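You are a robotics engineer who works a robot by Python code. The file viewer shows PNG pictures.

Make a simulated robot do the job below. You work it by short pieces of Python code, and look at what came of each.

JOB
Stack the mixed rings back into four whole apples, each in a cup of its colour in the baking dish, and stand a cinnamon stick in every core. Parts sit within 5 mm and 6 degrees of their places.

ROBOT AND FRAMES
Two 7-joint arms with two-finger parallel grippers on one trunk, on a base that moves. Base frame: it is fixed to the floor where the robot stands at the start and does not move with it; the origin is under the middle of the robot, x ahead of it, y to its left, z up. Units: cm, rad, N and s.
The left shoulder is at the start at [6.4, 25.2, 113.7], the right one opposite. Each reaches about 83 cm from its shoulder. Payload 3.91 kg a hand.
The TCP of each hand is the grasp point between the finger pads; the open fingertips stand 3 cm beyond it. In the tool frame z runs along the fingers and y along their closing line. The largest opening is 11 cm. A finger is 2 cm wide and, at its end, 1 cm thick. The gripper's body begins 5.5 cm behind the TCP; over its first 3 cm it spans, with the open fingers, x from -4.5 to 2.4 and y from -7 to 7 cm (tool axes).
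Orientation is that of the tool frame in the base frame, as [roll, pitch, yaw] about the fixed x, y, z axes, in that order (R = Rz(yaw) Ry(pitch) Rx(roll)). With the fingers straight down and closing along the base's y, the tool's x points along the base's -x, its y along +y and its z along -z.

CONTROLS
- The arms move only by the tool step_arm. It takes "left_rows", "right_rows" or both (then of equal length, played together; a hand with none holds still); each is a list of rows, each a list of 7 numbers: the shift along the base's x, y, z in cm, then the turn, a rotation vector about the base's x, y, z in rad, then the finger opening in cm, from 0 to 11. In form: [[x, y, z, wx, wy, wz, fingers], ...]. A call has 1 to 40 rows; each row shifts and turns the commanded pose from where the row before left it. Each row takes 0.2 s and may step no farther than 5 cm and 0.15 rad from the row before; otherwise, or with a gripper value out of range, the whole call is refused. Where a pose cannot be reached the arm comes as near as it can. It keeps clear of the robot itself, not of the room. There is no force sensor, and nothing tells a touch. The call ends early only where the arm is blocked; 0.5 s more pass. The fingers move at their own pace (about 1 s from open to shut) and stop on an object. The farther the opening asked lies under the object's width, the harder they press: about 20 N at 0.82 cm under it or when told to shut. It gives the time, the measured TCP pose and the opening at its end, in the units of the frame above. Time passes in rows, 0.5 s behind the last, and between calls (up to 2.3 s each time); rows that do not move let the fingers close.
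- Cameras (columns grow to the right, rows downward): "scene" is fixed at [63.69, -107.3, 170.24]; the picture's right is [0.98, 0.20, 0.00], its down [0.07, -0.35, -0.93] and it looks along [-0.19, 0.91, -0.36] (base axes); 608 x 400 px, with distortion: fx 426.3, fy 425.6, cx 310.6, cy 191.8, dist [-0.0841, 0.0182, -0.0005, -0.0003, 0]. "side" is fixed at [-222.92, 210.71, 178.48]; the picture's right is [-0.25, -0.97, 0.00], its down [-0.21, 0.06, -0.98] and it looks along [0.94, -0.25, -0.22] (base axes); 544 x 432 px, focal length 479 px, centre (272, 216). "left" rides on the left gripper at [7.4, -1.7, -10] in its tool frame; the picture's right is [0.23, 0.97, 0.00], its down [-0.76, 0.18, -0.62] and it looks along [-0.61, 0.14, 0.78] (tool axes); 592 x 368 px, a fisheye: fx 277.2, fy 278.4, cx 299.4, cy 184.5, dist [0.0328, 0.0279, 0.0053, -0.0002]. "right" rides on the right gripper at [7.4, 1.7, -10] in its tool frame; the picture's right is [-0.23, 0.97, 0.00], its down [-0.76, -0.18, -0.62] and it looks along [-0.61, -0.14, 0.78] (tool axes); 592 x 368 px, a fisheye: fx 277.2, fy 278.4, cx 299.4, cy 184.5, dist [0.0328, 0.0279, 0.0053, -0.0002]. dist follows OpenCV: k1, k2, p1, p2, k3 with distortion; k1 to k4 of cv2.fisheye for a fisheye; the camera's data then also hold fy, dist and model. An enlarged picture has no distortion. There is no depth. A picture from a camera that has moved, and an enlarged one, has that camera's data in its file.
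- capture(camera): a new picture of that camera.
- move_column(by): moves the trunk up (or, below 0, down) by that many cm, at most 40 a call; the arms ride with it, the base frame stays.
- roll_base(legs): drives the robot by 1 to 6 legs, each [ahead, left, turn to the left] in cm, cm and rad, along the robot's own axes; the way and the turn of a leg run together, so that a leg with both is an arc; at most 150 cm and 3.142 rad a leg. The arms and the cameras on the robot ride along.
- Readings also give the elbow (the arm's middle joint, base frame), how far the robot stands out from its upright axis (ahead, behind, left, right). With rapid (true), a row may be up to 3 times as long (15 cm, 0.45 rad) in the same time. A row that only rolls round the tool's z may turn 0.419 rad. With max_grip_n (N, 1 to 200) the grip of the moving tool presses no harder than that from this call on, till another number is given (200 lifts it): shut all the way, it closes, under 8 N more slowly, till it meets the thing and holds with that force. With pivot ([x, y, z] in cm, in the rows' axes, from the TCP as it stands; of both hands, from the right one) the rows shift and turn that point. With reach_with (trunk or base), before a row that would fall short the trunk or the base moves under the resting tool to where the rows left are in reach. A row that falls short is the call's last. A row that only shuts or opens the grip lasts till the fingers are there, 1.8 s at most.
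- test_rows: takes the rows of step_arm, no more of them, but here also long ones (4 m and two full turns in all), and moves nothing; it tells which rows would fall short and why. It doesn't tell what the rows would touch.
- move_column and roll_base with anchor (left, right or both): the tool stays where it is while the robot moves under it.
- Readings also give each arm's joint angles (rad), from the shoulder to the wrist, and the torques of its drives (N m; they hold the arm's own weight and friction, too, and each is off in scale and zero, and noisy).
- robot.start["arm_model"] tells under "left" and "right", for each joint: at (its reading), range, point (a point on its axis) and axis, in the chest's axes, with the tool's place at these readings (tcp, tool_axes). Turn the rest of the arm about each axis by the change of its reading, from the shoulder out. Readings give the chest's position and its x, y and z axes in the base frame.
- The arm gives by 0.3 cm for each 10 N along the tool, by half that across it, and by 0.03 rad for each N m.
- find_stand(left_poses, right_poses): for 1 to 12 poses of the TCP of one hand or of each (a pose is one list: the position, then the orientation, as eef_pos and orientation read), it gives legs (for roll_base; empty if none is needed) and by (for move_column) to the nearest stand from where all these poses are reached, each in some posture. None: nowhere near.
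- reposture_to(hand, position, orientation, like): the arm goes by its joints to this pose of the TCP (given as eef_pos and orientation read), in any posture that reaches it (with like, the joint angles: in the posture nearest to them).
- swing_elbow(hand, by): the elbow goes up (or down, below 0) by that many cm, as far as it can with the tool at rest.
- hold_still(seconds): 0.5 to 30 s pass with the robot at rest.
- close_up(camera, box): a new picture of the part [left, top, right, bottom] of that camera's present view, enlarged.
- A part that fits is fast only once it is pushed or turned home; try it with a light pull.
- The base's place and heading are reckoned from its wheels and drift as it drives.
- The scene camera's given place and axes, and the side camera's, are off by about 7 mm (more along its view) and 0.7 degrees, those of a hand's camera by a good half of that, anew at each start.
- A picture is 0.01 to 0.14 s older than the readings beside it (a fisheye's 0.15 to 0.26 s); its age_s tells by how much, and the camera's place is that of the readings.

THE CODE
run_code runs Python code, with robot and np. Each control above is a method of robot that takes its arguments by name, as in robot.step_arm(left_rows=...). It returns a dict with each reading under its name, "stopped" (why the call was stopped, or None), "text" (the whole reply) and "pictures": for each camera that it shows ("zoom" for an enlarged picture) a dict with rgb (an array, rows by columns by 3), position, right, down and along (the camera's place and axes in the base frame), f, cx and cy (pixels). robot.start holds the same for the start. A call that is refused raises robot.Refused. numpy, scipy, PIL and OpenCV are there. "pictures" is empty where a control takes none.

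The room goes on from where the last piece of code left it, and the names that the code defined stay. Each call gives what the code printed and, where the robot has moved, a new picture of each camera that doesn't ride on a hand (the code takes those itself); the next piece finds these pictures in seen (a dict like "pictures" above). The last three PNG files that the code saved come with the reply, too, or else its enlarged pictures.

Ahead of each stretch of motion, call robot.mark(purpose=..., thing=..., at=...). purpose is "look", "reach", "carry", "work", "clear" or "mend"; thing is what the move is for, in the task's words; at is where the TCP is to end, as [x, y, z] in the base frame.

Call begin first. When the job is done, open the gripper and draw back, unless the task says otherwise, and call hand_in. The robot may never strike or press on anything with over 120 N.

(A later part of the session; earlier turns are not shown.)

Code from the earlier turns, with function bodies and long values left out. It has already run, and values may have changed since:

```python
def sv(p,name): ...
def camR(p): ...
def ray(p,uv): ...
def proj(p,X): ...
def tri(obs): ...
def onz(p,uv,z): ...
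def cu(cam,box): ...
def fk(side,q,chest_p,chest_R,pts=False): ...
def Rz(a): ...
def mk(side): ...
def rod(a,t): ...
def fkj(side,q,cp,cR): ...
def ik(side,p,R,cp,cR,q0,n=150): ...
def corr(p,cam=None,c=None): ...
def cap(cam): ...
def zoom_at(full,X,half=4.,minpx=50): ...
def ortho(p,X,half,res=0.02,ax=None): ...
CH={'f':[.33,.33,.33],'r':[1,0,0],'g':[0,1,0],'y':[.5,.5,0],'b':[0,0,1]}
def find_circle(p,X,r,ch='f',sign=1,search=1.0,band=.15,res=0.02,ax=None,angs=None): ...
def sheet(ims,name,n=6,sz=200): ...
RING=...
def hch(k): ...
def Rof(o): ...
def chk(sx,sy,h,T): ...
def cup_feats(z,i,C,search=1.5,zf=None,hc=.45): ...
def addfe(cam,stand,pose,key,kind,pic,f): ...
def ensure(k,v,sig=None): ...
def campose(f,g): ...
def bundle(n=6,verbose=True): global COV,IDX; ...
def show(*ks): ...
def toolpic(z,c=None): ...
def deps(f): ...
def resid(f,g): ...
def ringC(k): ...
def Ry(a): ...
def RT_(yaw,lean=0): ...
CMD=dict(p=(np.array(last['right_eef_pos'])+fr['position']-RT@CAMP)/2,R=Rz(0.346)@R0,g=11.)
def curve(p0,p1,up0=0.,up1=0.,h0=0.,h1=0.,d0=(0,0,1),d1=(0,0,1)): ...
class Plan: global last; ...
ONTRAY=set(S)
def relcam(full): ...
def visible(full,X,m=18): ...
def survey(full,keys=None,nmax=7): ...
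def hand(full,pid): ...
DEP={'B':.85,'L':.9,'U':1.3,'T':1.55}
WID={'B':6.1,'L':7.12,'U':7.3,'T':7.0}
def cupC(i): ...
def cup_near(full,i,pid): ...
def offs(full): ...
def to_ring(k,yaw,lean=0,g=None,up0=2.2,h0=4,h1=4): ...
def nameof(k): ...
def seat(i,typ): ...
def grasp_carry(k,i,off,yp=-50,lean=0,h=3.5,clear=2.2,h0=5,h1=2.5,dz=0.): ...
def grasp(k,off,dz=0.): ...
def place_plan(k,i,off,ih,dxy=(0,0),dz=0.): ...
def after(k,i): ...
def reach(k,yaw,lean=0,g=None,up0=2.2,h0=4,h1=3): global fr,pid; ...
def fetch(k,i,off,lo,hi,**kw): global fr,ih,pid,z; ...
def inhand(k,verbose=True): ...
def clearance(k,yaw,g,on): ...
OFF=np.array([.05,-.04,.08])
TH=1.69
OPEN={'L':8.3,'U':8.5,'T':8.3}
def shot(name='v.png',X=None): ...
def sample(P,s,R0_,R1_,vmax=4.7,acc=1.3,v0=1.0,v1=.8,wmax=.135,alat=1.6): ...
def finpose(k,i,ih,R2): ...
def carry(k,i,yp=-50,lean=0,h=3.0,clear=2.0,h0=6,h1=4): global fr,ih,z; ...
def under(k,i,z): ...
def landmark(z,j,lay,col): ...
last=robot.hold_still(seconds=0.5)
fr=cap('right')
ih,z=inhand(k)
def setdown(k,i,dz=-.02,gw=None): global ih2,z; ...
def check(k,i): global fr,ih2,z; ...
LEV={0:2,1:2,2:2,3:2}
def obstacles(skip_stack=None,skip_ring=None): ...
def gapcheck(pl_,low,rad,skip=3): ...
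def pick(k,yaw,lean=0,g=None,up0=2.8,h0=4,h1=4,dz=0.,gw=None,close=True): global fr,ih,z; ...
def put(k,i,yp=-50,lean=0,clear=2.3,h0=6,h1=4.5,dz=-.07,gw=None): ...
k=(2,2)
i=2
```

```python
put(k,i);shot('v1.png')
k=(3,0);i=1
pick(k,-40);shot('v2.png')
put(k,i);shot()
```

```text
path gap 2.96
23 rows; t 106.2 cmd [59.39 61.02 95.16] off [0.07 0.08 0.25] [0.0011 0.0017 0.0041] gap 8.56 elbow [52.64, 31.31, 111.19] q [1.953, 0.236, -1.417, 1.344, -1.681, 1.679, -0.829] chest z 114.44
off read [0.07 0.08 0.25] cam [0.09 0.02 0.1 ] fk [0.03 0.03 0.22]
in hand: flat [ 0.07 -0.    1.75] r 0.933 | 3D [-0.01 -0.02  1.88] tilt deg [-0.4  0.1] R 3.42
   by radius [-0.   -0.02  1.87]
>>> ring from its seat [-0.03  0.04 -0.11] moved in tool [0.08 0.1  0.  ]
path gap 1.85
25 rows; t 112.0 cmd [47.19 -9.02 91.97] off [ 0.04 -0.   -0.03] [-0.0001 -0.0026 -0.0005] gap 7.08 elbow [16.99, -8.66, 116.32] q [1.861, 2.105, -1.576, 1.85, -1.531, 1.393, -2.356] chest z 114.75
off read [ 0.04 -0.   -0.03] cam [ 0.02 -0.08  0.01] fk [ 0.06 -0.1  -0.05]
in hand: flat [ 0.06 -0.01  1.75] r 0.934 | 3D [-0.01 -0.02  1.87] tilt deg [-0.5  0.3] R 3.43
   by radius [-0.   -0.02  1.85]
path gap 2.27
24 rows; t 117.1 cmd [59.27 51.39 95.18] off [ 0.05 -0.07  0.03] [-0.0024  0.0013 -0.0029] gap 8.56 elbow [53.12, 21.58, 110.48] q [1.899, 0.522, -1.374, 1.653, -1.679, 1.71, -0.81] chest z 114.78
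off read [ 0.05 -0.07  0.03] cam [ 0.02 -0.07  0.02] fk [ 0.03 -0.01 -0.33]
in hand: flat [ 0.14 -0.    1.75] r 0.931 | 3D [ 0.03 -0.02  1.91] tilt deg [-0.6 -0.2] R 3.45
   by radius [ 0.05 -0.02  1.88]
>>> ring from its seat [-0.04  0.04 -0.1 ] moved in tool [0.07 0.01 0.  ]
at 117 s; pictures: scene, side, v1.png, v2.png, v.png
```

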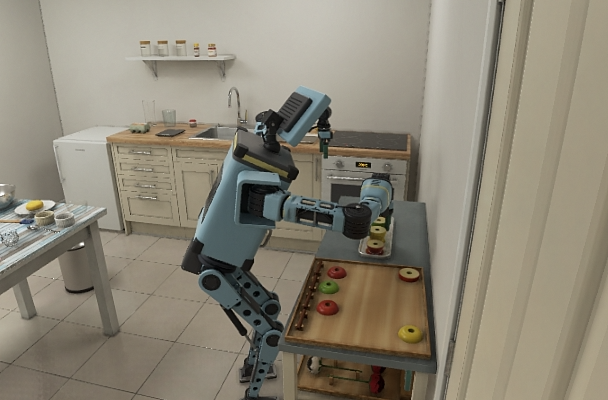

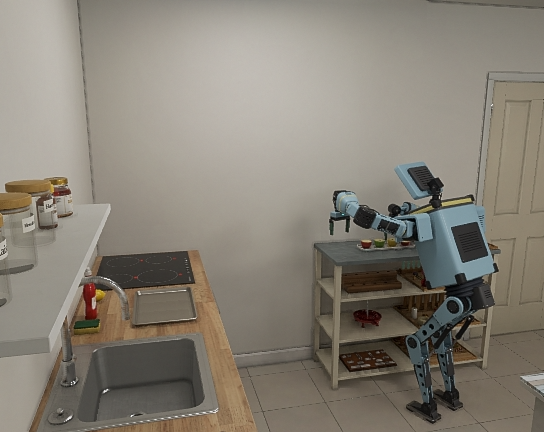

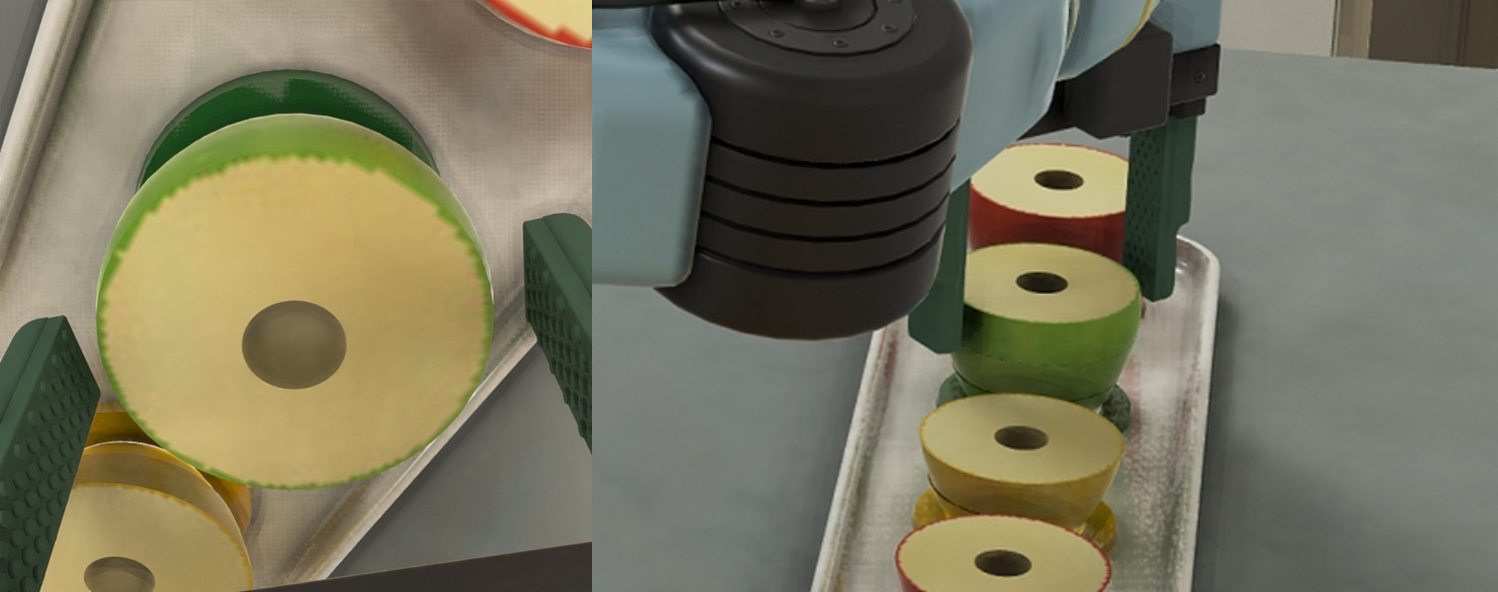

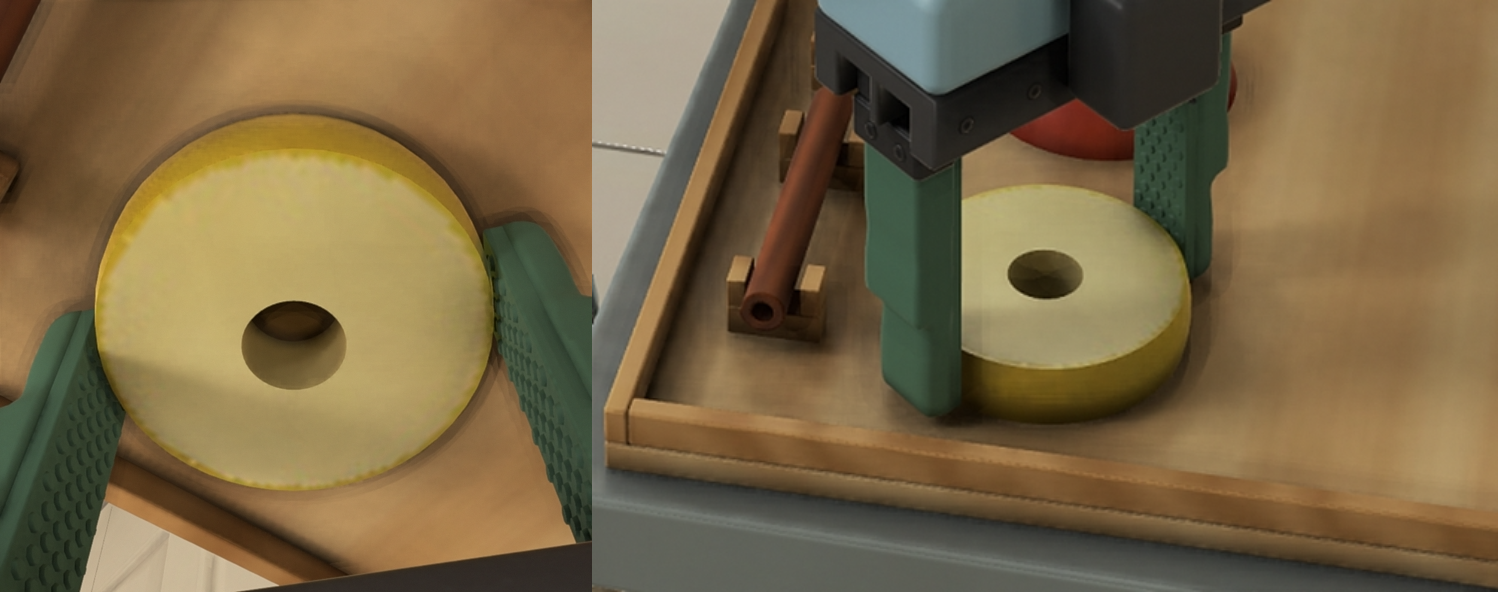

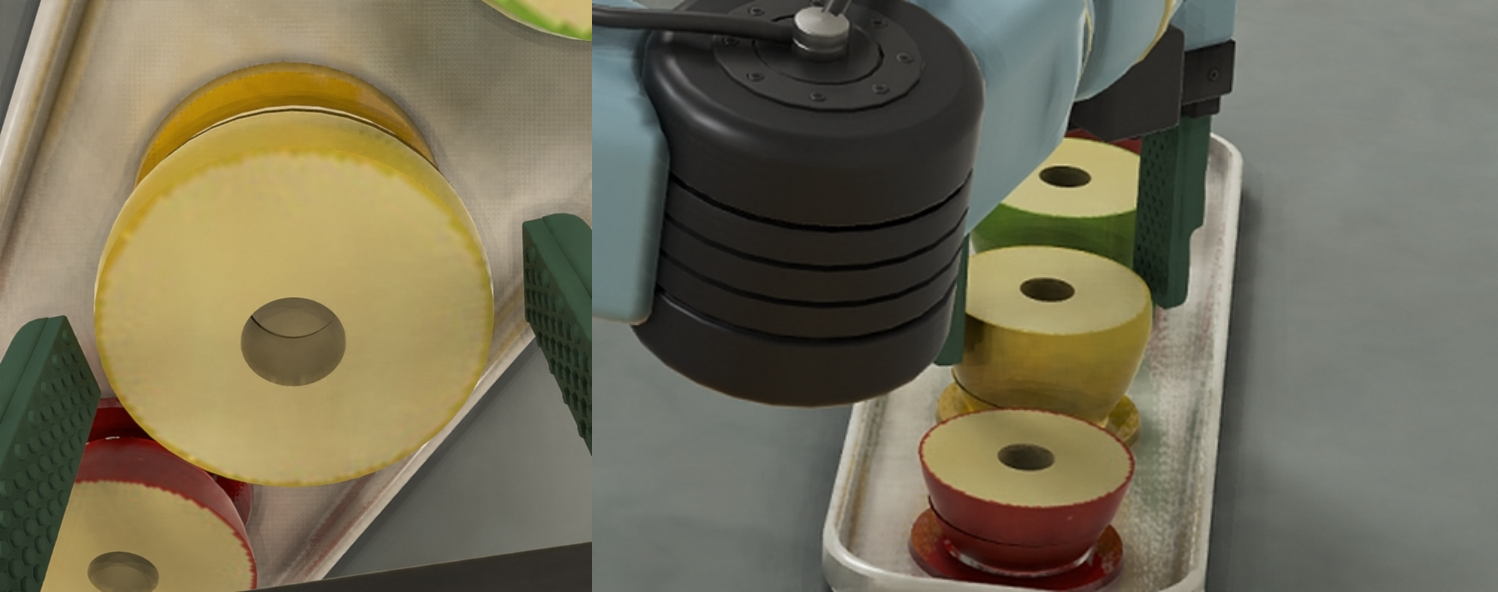

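```python
k=(0,3);i=0
pick(k,0,g=8.4,h0=5,h1=5);shot('v2.png')
put(k,i,h0=5.5,h1=3.5);shot()
```

```text
path gap 2.32
17 rows; t 121.4 cmd [72.06 25.05 91.97] off [ 0.05 -0.05  0.  ] [ 0.0026 -0.006   0.0006] gap 7.14 elbow [47.85, 6.15, 110.21] q [1.838, 1.014, -1.353, 1.435, -1.682, 1.599, -2.389] chest z 114.63
off read [ 0.05 -0.05  0.  ] cam [ 0.02 -0.09 -0.07] fk [-0.   -0.07 -0.02]
in hand: flat [-0.01 -0.01  1.75] r 0.934 | 3D [-0.09 -0.03  1.86] tilt deg [-0.4  0. ] R 3.43
   by radius [-0.08 -0.03  1.85]
path gap 3.06
17 rows; t 125.1 cmd [59.07 41.91 95.18] off [-0.01  0.04  0.04] [ 0.0031 -0.0021  0.0031] gap 8.59 elbow [50.84, 12.22, 110.18] q [1.881, 0.805, -1.358, 1.871, -1.646, 1.696, -0.876] chest z 114.62
off read [-0.01  0.04  0.04] cam [ 0.1  -0.06  0.12] fk [-0.   -0.06 -0.19]
in hand: flat [0.08 0.   1.75] r 0.93 | 3D [-0.02 -0.02  1.91] tilt deg [-0.3 -0.2] R 3.42
   by radius [-0.02 -0.02  1.9 ]
>>> ring from its seat [-0.02  0.1  -0.12] moved in tool [0.09 0.02 0.  ]
at 125 s; pictures: scene, side, v2.png, v.png
```

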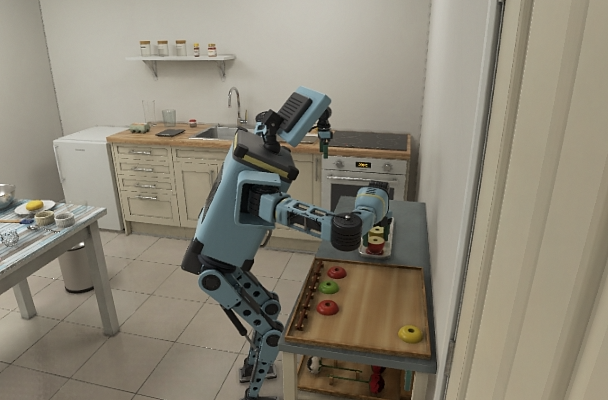

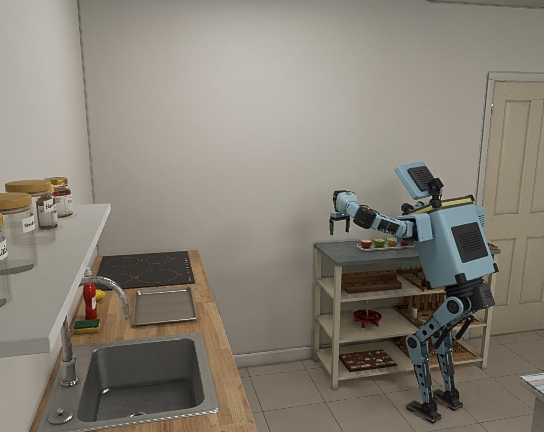

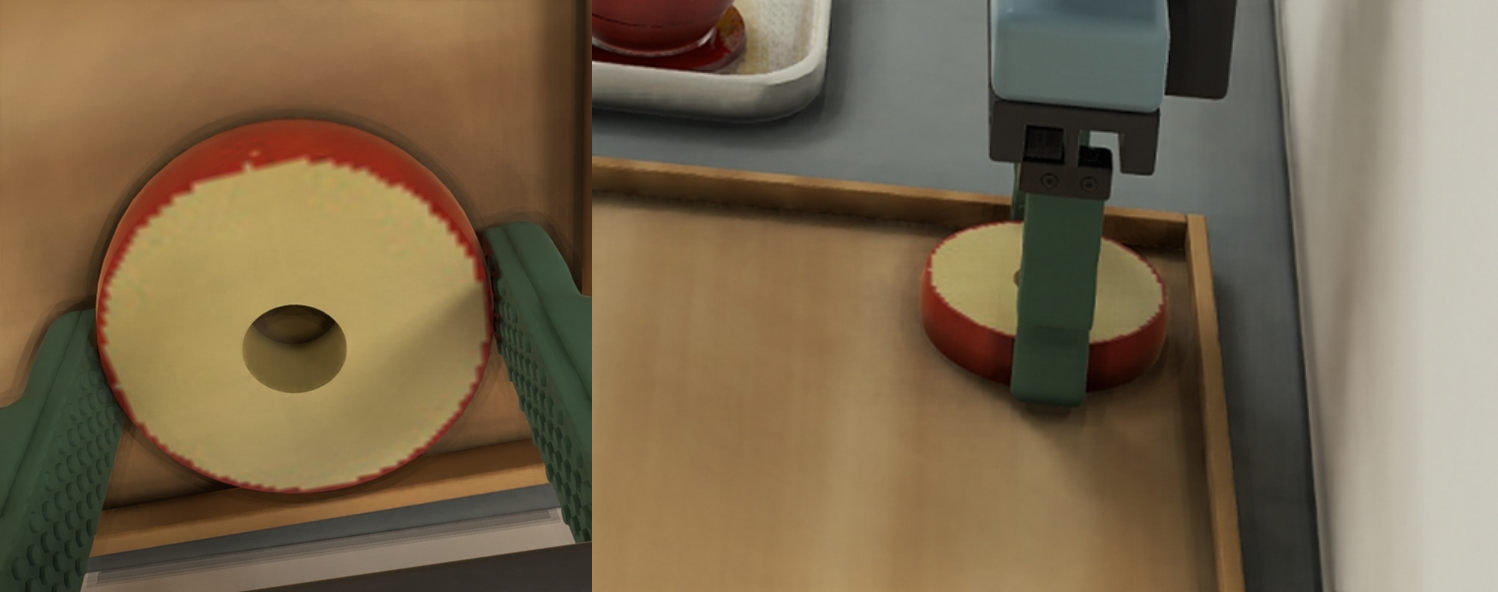

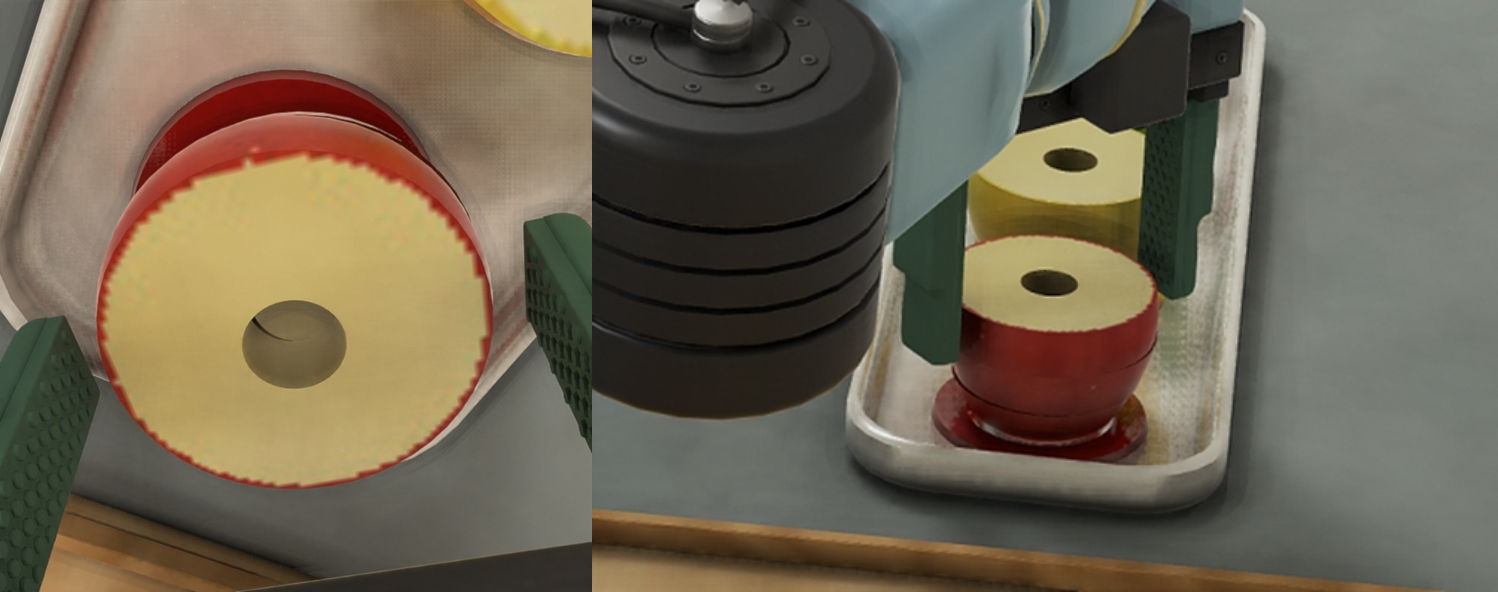

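```python
TH=1.665;DEP['T']=1.65;WID['T']=7.05;OPEN['T']=8.4
BIAS={0:(.02,.03),1:(0,0),2:(0,0),3:(0,.04)}
k=(2,0);i=3
pick(k,-25,up0=2.8,h1=5);shot()
sv(fr,'v2.png')
```

```text
path gap 2.07
19 rows; t 129.3 cmd [47.09  1.47 91.57] off [ 0.1  -0.13  0.22] [-0.001  -0.0007  0.0027] gap 6.86 elbow [18.53, -8.81, 116.26] q [1.831, 2.058, -1.538, 2.15, -1.573, 1.389, -2.267] chest z 114.47
off read [ 0.1  -0.13  0.22] cam [0.06 0.01 0.32] fk [ 0.04 -0.09  0.39]
in hand: flat [ 0.17 -0.01  1.35] r 0.899 | 3D [-0.27 -0.09  2.02] tilt deg [-1.8 -2.6] R 0.94
   by radius [-0.18 -0.08  1.89]
at 129 s; pictures: scene, side, v.png, v2.png
```

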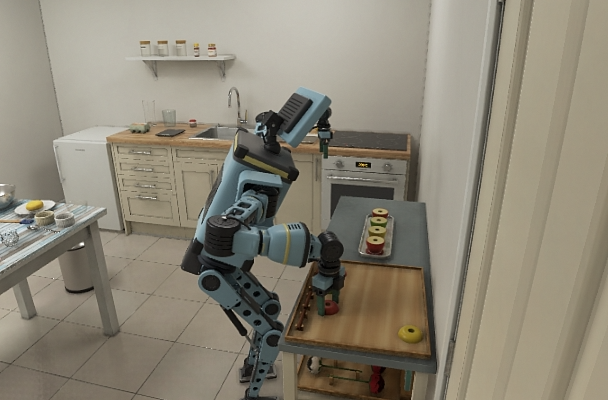

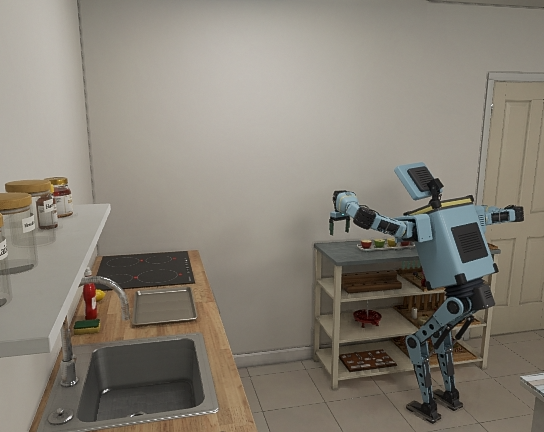

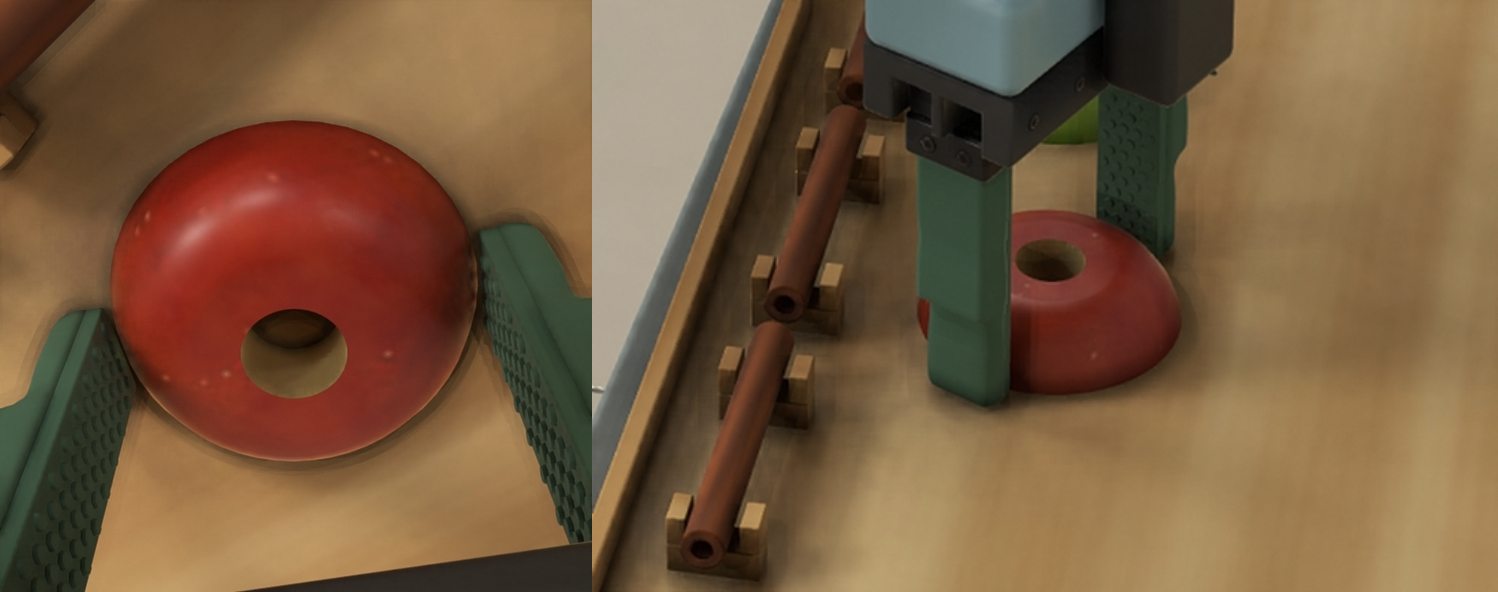

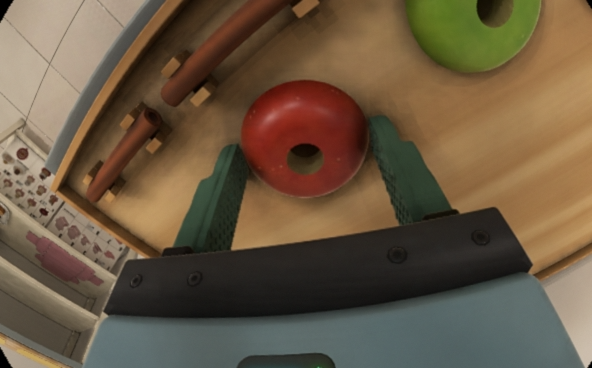

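```python
CH.update(r=[1,-1,0],g=[-1,1,0],y=[.5,.5,-1])
ih,z=inhand(k)
q=toolpic(z)
RIM={'r':[-.5,1,0],'g':[1,-1,0],'y':[-.3,-.3,1]}
def rimfit(z,k,zt):
    f=find_circle(toolpic(z),[0,0,zt],3.55,RIM[RING[k][0]],1,search=.4,band=.12,angs=np.linspace(-1.35,1.35,60))
    print(' rim',f['C'].round(2),f['r'].round(3),round(f['q'],2));return f
f=rimfit(z,k,3.2)
STK=[]
def stickpics(full,ys):
    for y in ys:
        zz=zoom_at(full,[40.4,y,89.6],5.5)
        if zz: STK.append(dict(pic=zz,p=CMD['p'].copy(),R=CMD['R'].copy(),o=offs(full),y=y))
stickpics(fr,[-8,2.5])
ims=[ih['vis'],f['vis']]+[ortho(corr(s['pic']),[40.4,s['y'],89.6],6)[0][::-1] for s in STK]
sheet(ims,'v.png',2,500)
```

```text
in hand: flat [0.15 0.01 1.35] r 0.924 | 3D [-0.   -0.02  1.57] tilt deg [-0.2  0.1] R 0.94
   by radius [ 0.   -0.02  1.57]
 rim [ 0.05 -0.01  3.2 ] 3.5 1.0
off read [ 0.1  -0.13  0.22] cam [0.06 0.01 0.32] fk [ 0.04 -0.09  0.39]
off read [ 0.1  -0.13  0.22] cam [0.06 0.01 0.32] fk [ 0.04 -0.09  0.39]
at 129 s; pictures: v.png
```

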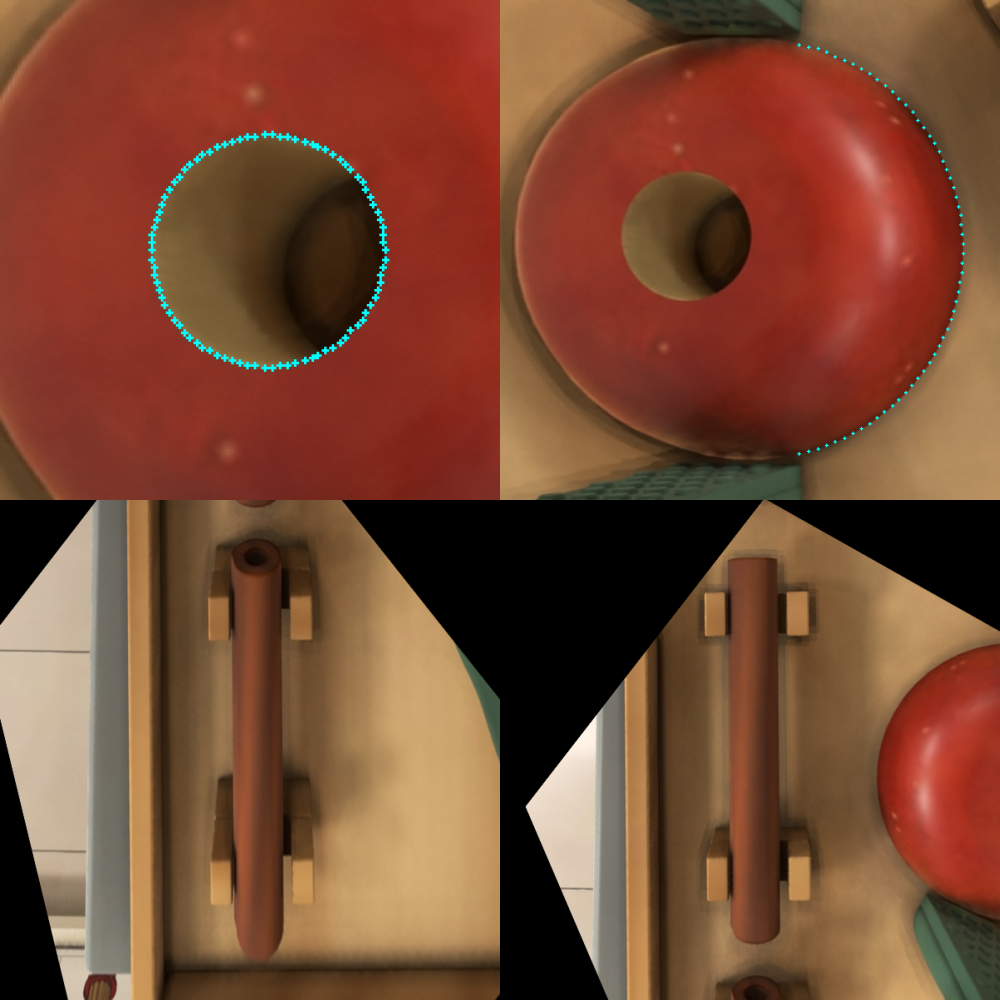

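```python
def carry(k,i,yp=-50,lean=0,h=2.2,clear=2.2,h0=7,h1=4.5):
    global fr,ih,z
    R2=RT_(yp,lean);fin=finpose(k,i,ih,R2)
    pl_=Plan().go(fin-OFF+[0,0,h],R2,up0=clear,h0=h0,h1=h1,vk=dict(v1=.3))
    m=gapcheck(pl_,ih['C3'][2]+TH,5.0);print('path gap',m);assert m>1.0
    robot.mark(purpose='carry',thing=nameof(k),at=[float(v) for v in fin])
    pl_.run();fr=cap('right');offs(fr);ih,z=inhand(k);return pl_
carry(k,i);rimfit(z,k,3.25);shot()
```

```text
path gap 2.7
21 rows; t 134.1 cmd [59.6  70.61 98.76] off [0.19 0.06 0.16] [ 0.0024 -0.0013  0.0021] gap 6.84 elbow [48.48, 41.68, 114.96] q [2.077, -0.115, -1.473, 0.831, -1.607, 1.662, -0.979] chest z 114.5
off read [0.19 0.06 0.16] cam [0.11 0.01 0.22] fk [ 0.05 -0.    0.26]
in hand: flat [ 0.15 -0.    1.35] r 0.924 | 3D [-0.01 -0.03  1.6 ] tilt deg [-0.6  0. ] R 0.94
   by radius [ 0.01 -0.03  1.57]
 rim [ 0.05 -0.03  3.25] 3.499 0.93
at 134 s; pictures: scene, side, v.png
```

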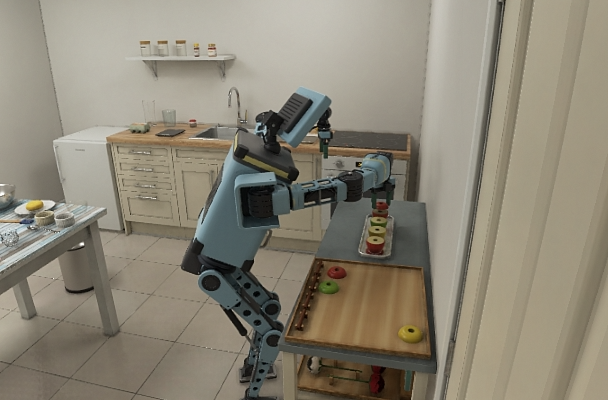

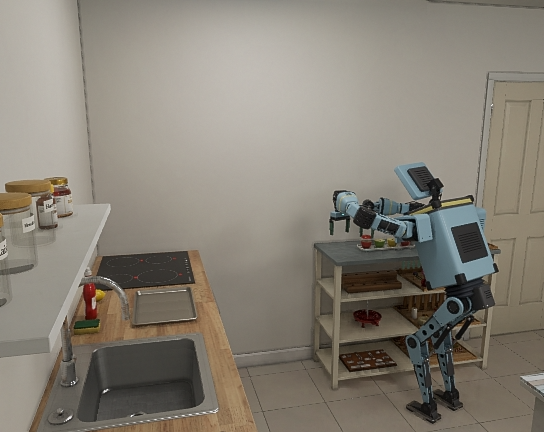

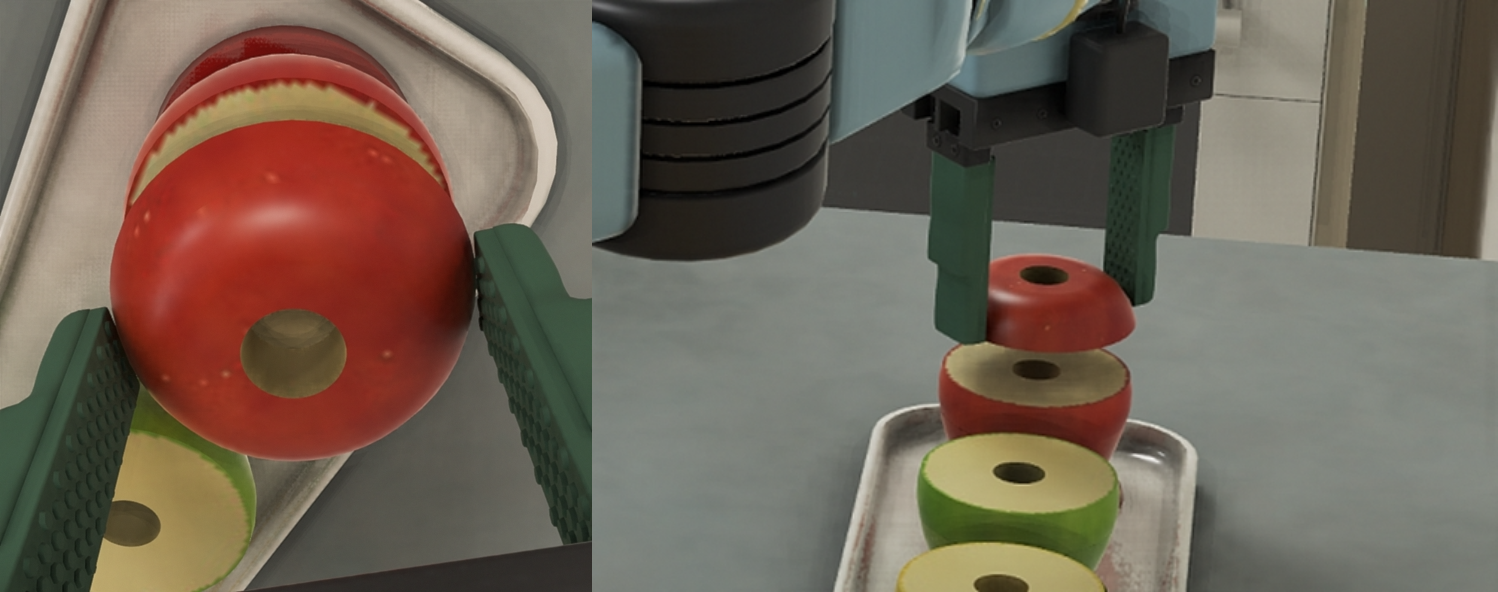

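```python
setdown(k,i,dz=-.07);LEV[i]+=1;shot('v1.png')
k=(1,0);i=2
pick(k,-18,up0=3.0,h0=5,h1=6);rimfit(z,k,3.25);shot()
stickpics(fr,[2.5,13])
```

```text
6 rows; t 135.5 cmd [59.61 70.61 96.49] off [ 0.11 -0.01  0.16] [ 0.0024 -0.0013  0.0021] gap 8.21 elbow [48.71, 41.94, 113.64] q [2.042, -0.108, -1.491, 0.845, -1.625, 1.628, -0.972] chest z 114.5
off read [ 0.11 -0.01  0.16] cam [0.05 0.07 0.07] fk [ 0.11 -0.05  0.27]
in hand: flat [0.14 0.01 1.35] r 0.928 | 3D [ 0.04 -0.01  1.51] tilt deg [ 0.1 -0. ] R 0.94
   by radius [ 0.03 -0.01  1.52]
>>> ring from its seat [-0.    0.07 -0.02] moved in tool [-0.01  0.01  0.  ]
path gap 2.03
23 rows; t 140.5 cmd [45.6  12.71 91.57] off [0.21 0.09 0.27] [-0.0018 -0.0005 -0.0024] gap 6.87 elbow [24.24, -8.92, 115.35] q [1.812, 1.894, -1.503, 2.414, -1.635, 1.419, -1.951] chest z 114.58
off read [0.21 0.09 0.27] cam [0.11 0.01 0.24] fk [ 0.07 -0.03  0.22]
in hand: flat [ 0.2  -0.07  1.35] r 0.921 | 3D [ 0.06 -0.11  1.57] tilt deg [0.2 0.5] R 0.94
   by radius [ 0.04 -0.11  1.6 ]
 rim [ 0.09 -0.11  3.25] 3.516 0.83
off read [0.21 0.09 0.27] cam [0.11 0.01 0.24] fk [ 0.07 -0.03  0.22]
off read [0.21 0.09 0.27] cam [0.11 0.01 0.24] fk [ 0.07 -0.03  0.22]
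at 141 s; pictures: scene, side, v1.png, v.png
```

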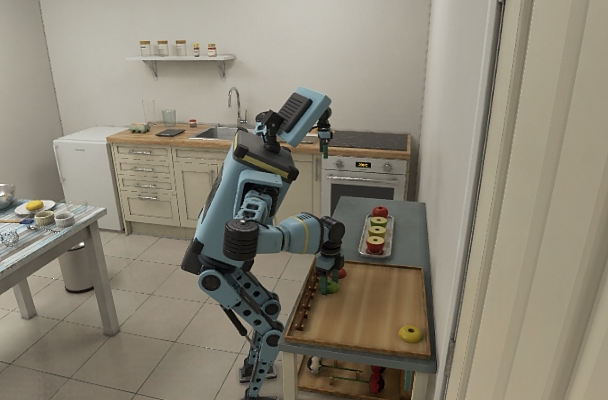

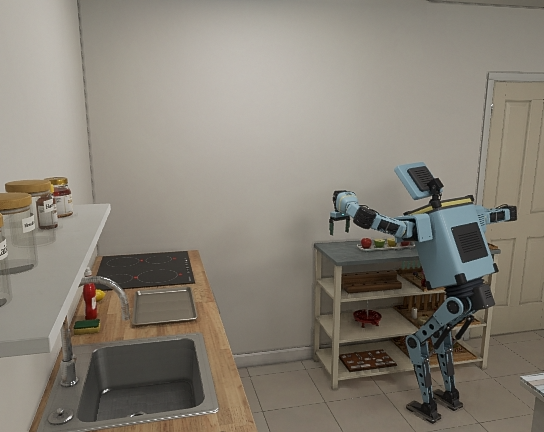

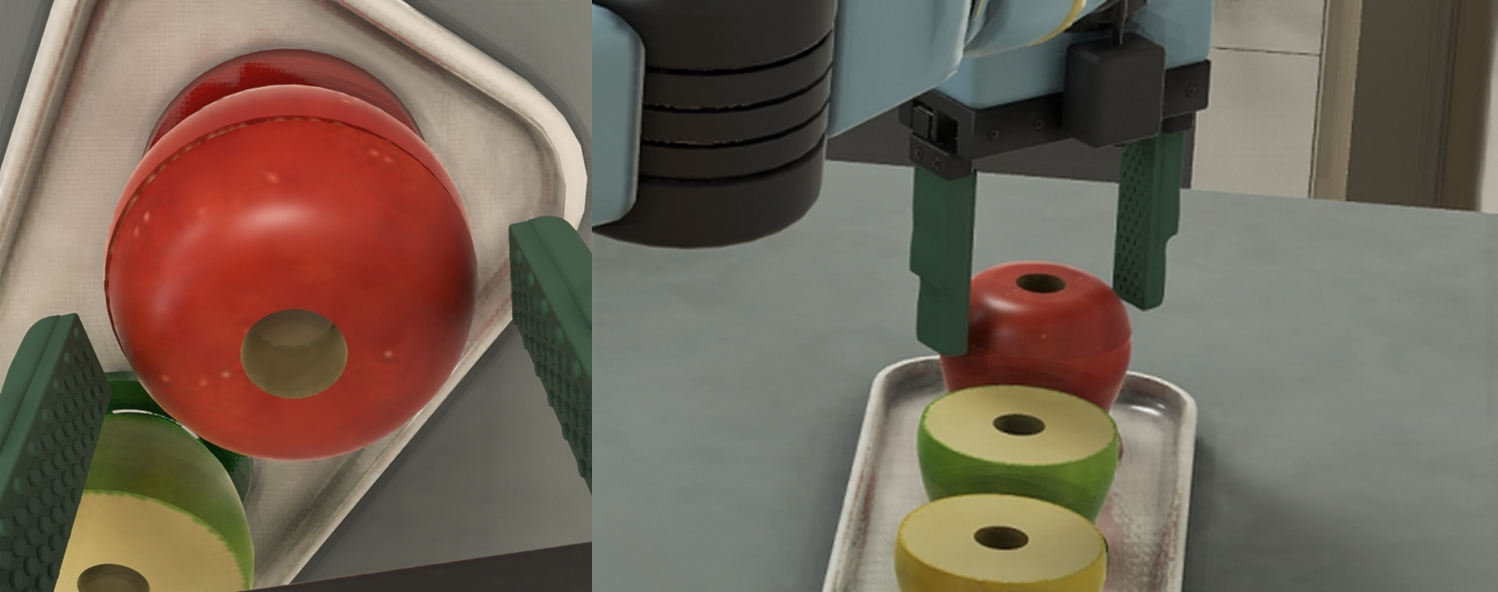

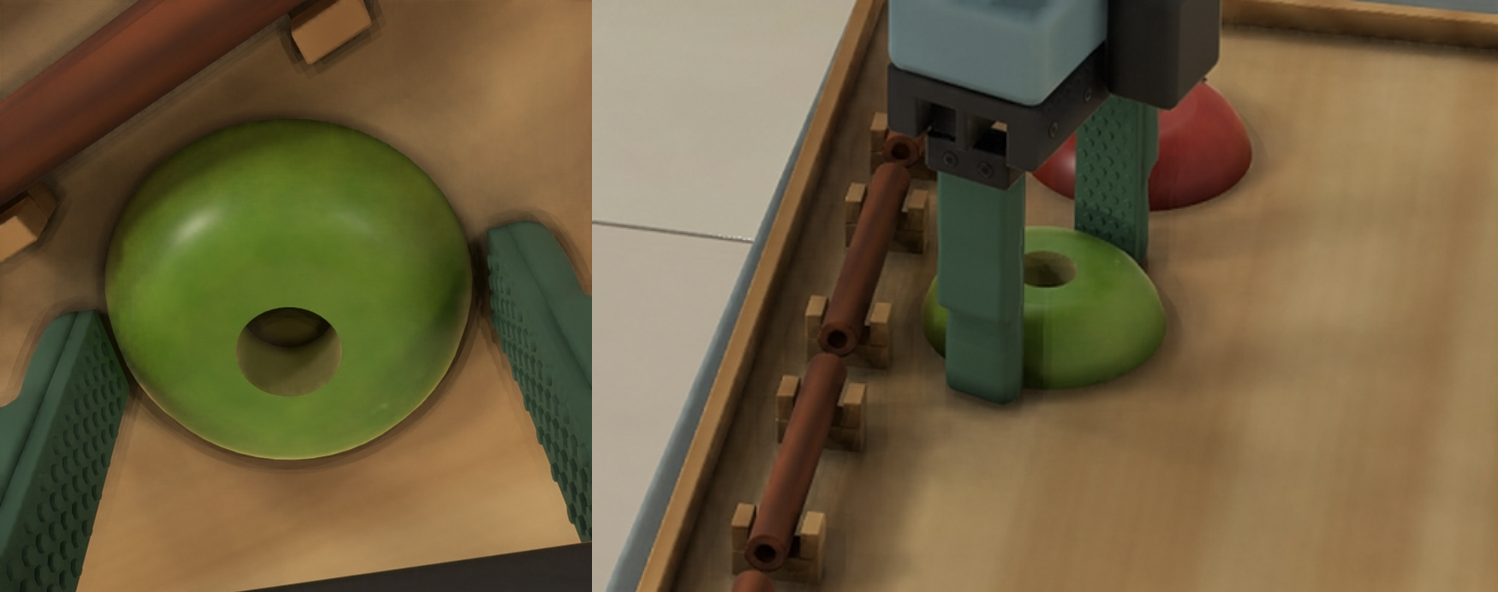

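```python
put(k,i,h0=7);shot('v1.png')
DEP['T']=1.53
k=(3,3);i=1
pick(k,-30,up0=3.0,h0=5,h1=6);rimfit(z,k,3.25);shot()
```

```text
path gap 1.91
21 rows; t 145.0 cmd [59.45 60.95 96.52] off [-0.02 -0.02  0.09] [ 0.0014 -0.0048  0.0041] gap 8.27 elbow [52.89, 31.13, 112.94] q [2.005, 0.243, -1.461, 1.347, -1.628, 1.662, -0.826] chest z 114.57
off read [-0.02 -0.02  0.09] cam [ 0.12 -0.07 -0.01] fk [ 0.05 -0.07  0.02]
in hand: flat [0.2  0.02 1.35] r 0.925 | 3D [ 0.09 -0.01  1.52] tilt deg [ 0.4 -0.1] R 0.94
   by radius [ 0.07 -0.01  1.55]
>>> ring from its seat [-0.02  0.03 -0.02] moved in tool [0.   0.09 0.  ]
path gap 2.01
25 rows; t 150.4 cmd [72.33 -6.41 91.69] off [0.08 0.05 0.07] [-0.0017  0.0022 -0.003 ] gap 6.83 elbow [42.3, -0.38, 112.18] q [1.845, 1.269, -1.388, 0.826, -1.614, 1.534, -2.716] chest z 114.81
off read [0.08 0.05 0.07] cam [0.17 0.04 0.13] fk [ 0.02 -0.03 -0.29]
in hand: flat [0.   0.01 1.47] r 0.93 | 3D [-0.12 -0.01  1.66] tilt deg [-0.8  0.3] R 0.94
   by radius [-0.1  -0.01  1.62]
 rim [-0.03 -0.    3.25] 3.497 1.0
at 150 s; pictures: scene, side, v1.png, v.png
```

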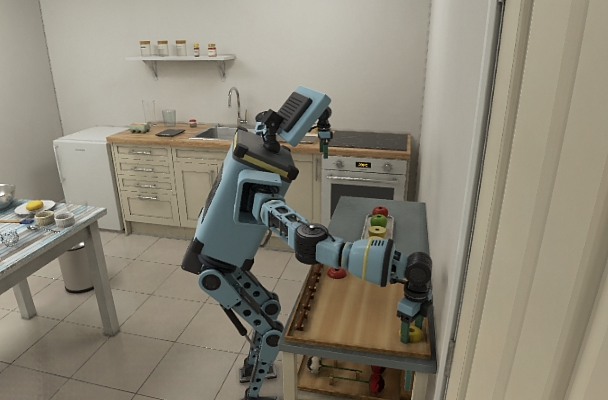

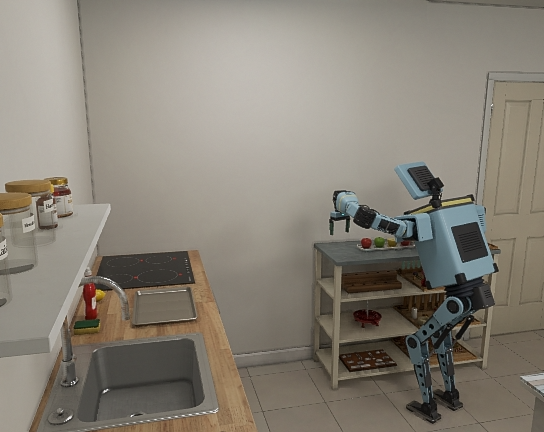

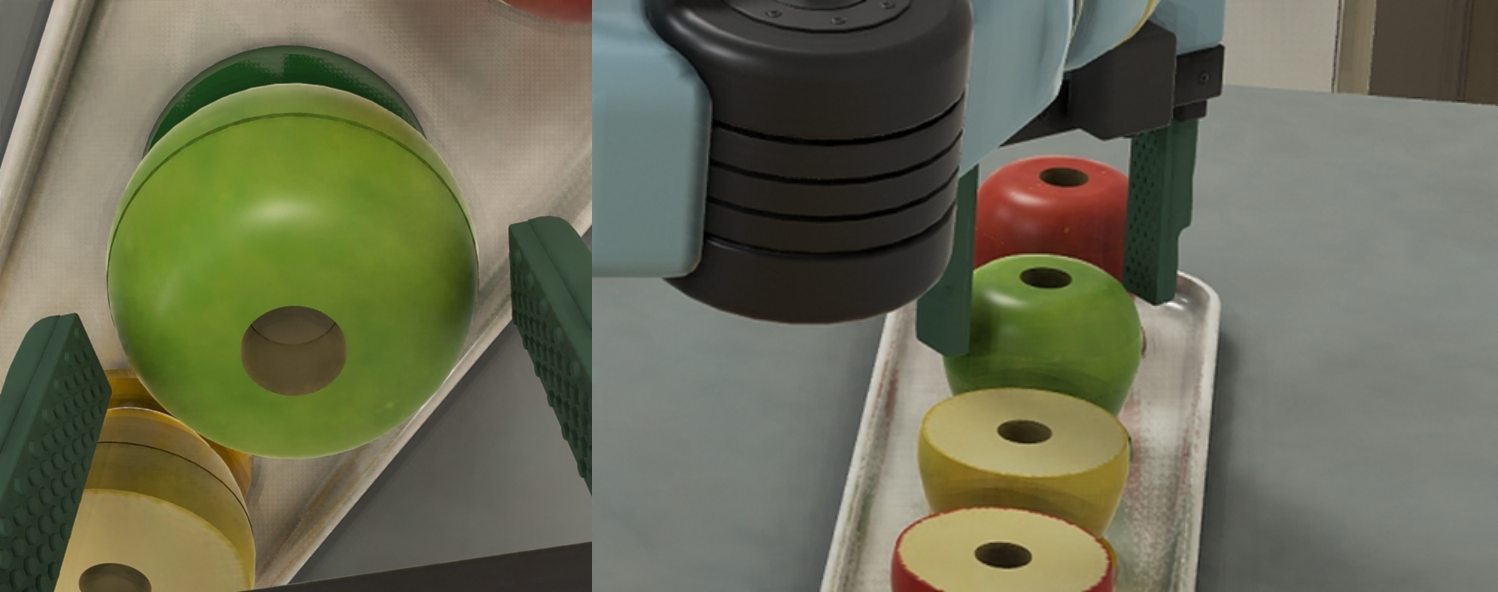

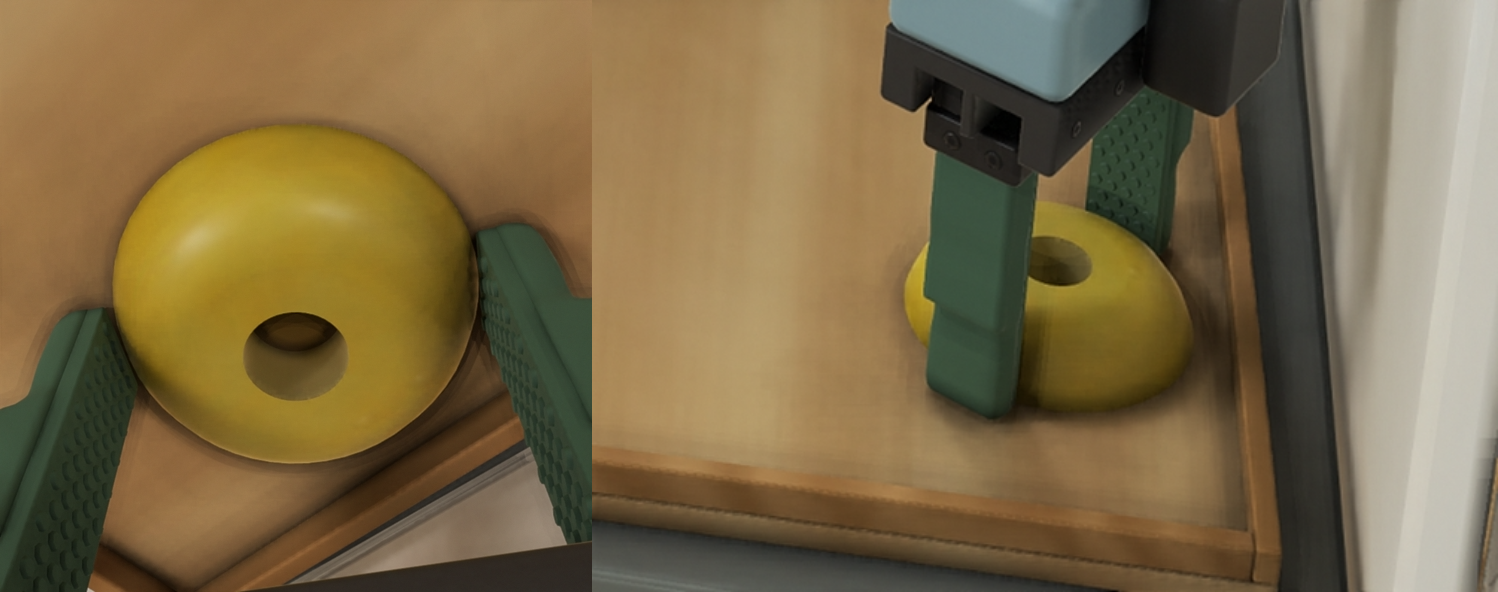

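```python
put(k,i,h0=7,dz=-.05);shot('v1.png')
k=(0,0);i=0
pick(k,-35,up0=3.0,h0=4.5,h1=6);rimfit(z,k,3.25);shot()
stickpics(fr,[13,23.5])
```

```text
path gap 2.96
23 rows; t 155.3 cmd [59.21 51.46 96.56] off [ 0.03  0.03 -0.02] [-0.0011 -0.0002  0.0021] gap 8.28 elbow [52.97, 21.45, 112.32] q [1.972, 0.527, -1.435, 1.653, -1.616, 1.681, -0.805] chest z 114.8
off read [ 0.03  0.03 -0.02] cam [0.02 0.08 0.05] fk [ 0.01 -0.03 -0.38]
in hand: flat [0.   0.   1.47] r 0.932 | 3D [-0.08 -0.01  1.59] tilt deg [-0.2  0.1] R 0.94
   by radius [-0.08 -0.01  1.59]
>>> ring from its seat [-0.    0.02 -0.02] moved in tool [-0.   -0.01  0.  ]
path gap 2.19
17 rows; t 159.1 cmd [46.91 22.44 91.69] off [0.19 0.06 0.06] [-0.0005  0.0003 -0.0017] gap 6.84 elbow [34.4, -5.34, 113.4] q [1.74, 1.557, -1.398, 2.45, -1.667, 1.496, -1.286] chest z 114.83
off read [0.19 0.06 0.06] cam [0.2  0.01 0.13] fk [ 0.07 -0.07 -0.19]
in hand: flat [ 0.06 -0.02  1.47] r 0.934 | 3D [-0.01 -0.03  1.58] tilt deg [-0.3  0.4] R 0.94
   by radius [-0.01 -0.03  1.57]
 rim [ 0.02 -0.03  3.25] 3.509 1.0
off read [0.19 0.06 0.06] cam [0.2  0.01 0.13] fk [ 0.07 -0.07 -0.19]
off read [0.19 0.06 0.06] cam [0.2  0.01 0.13] fk [ 0.07 -0.07 -0.19]
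at 159 s; pictures: scene, side, v1.png, v.png
```

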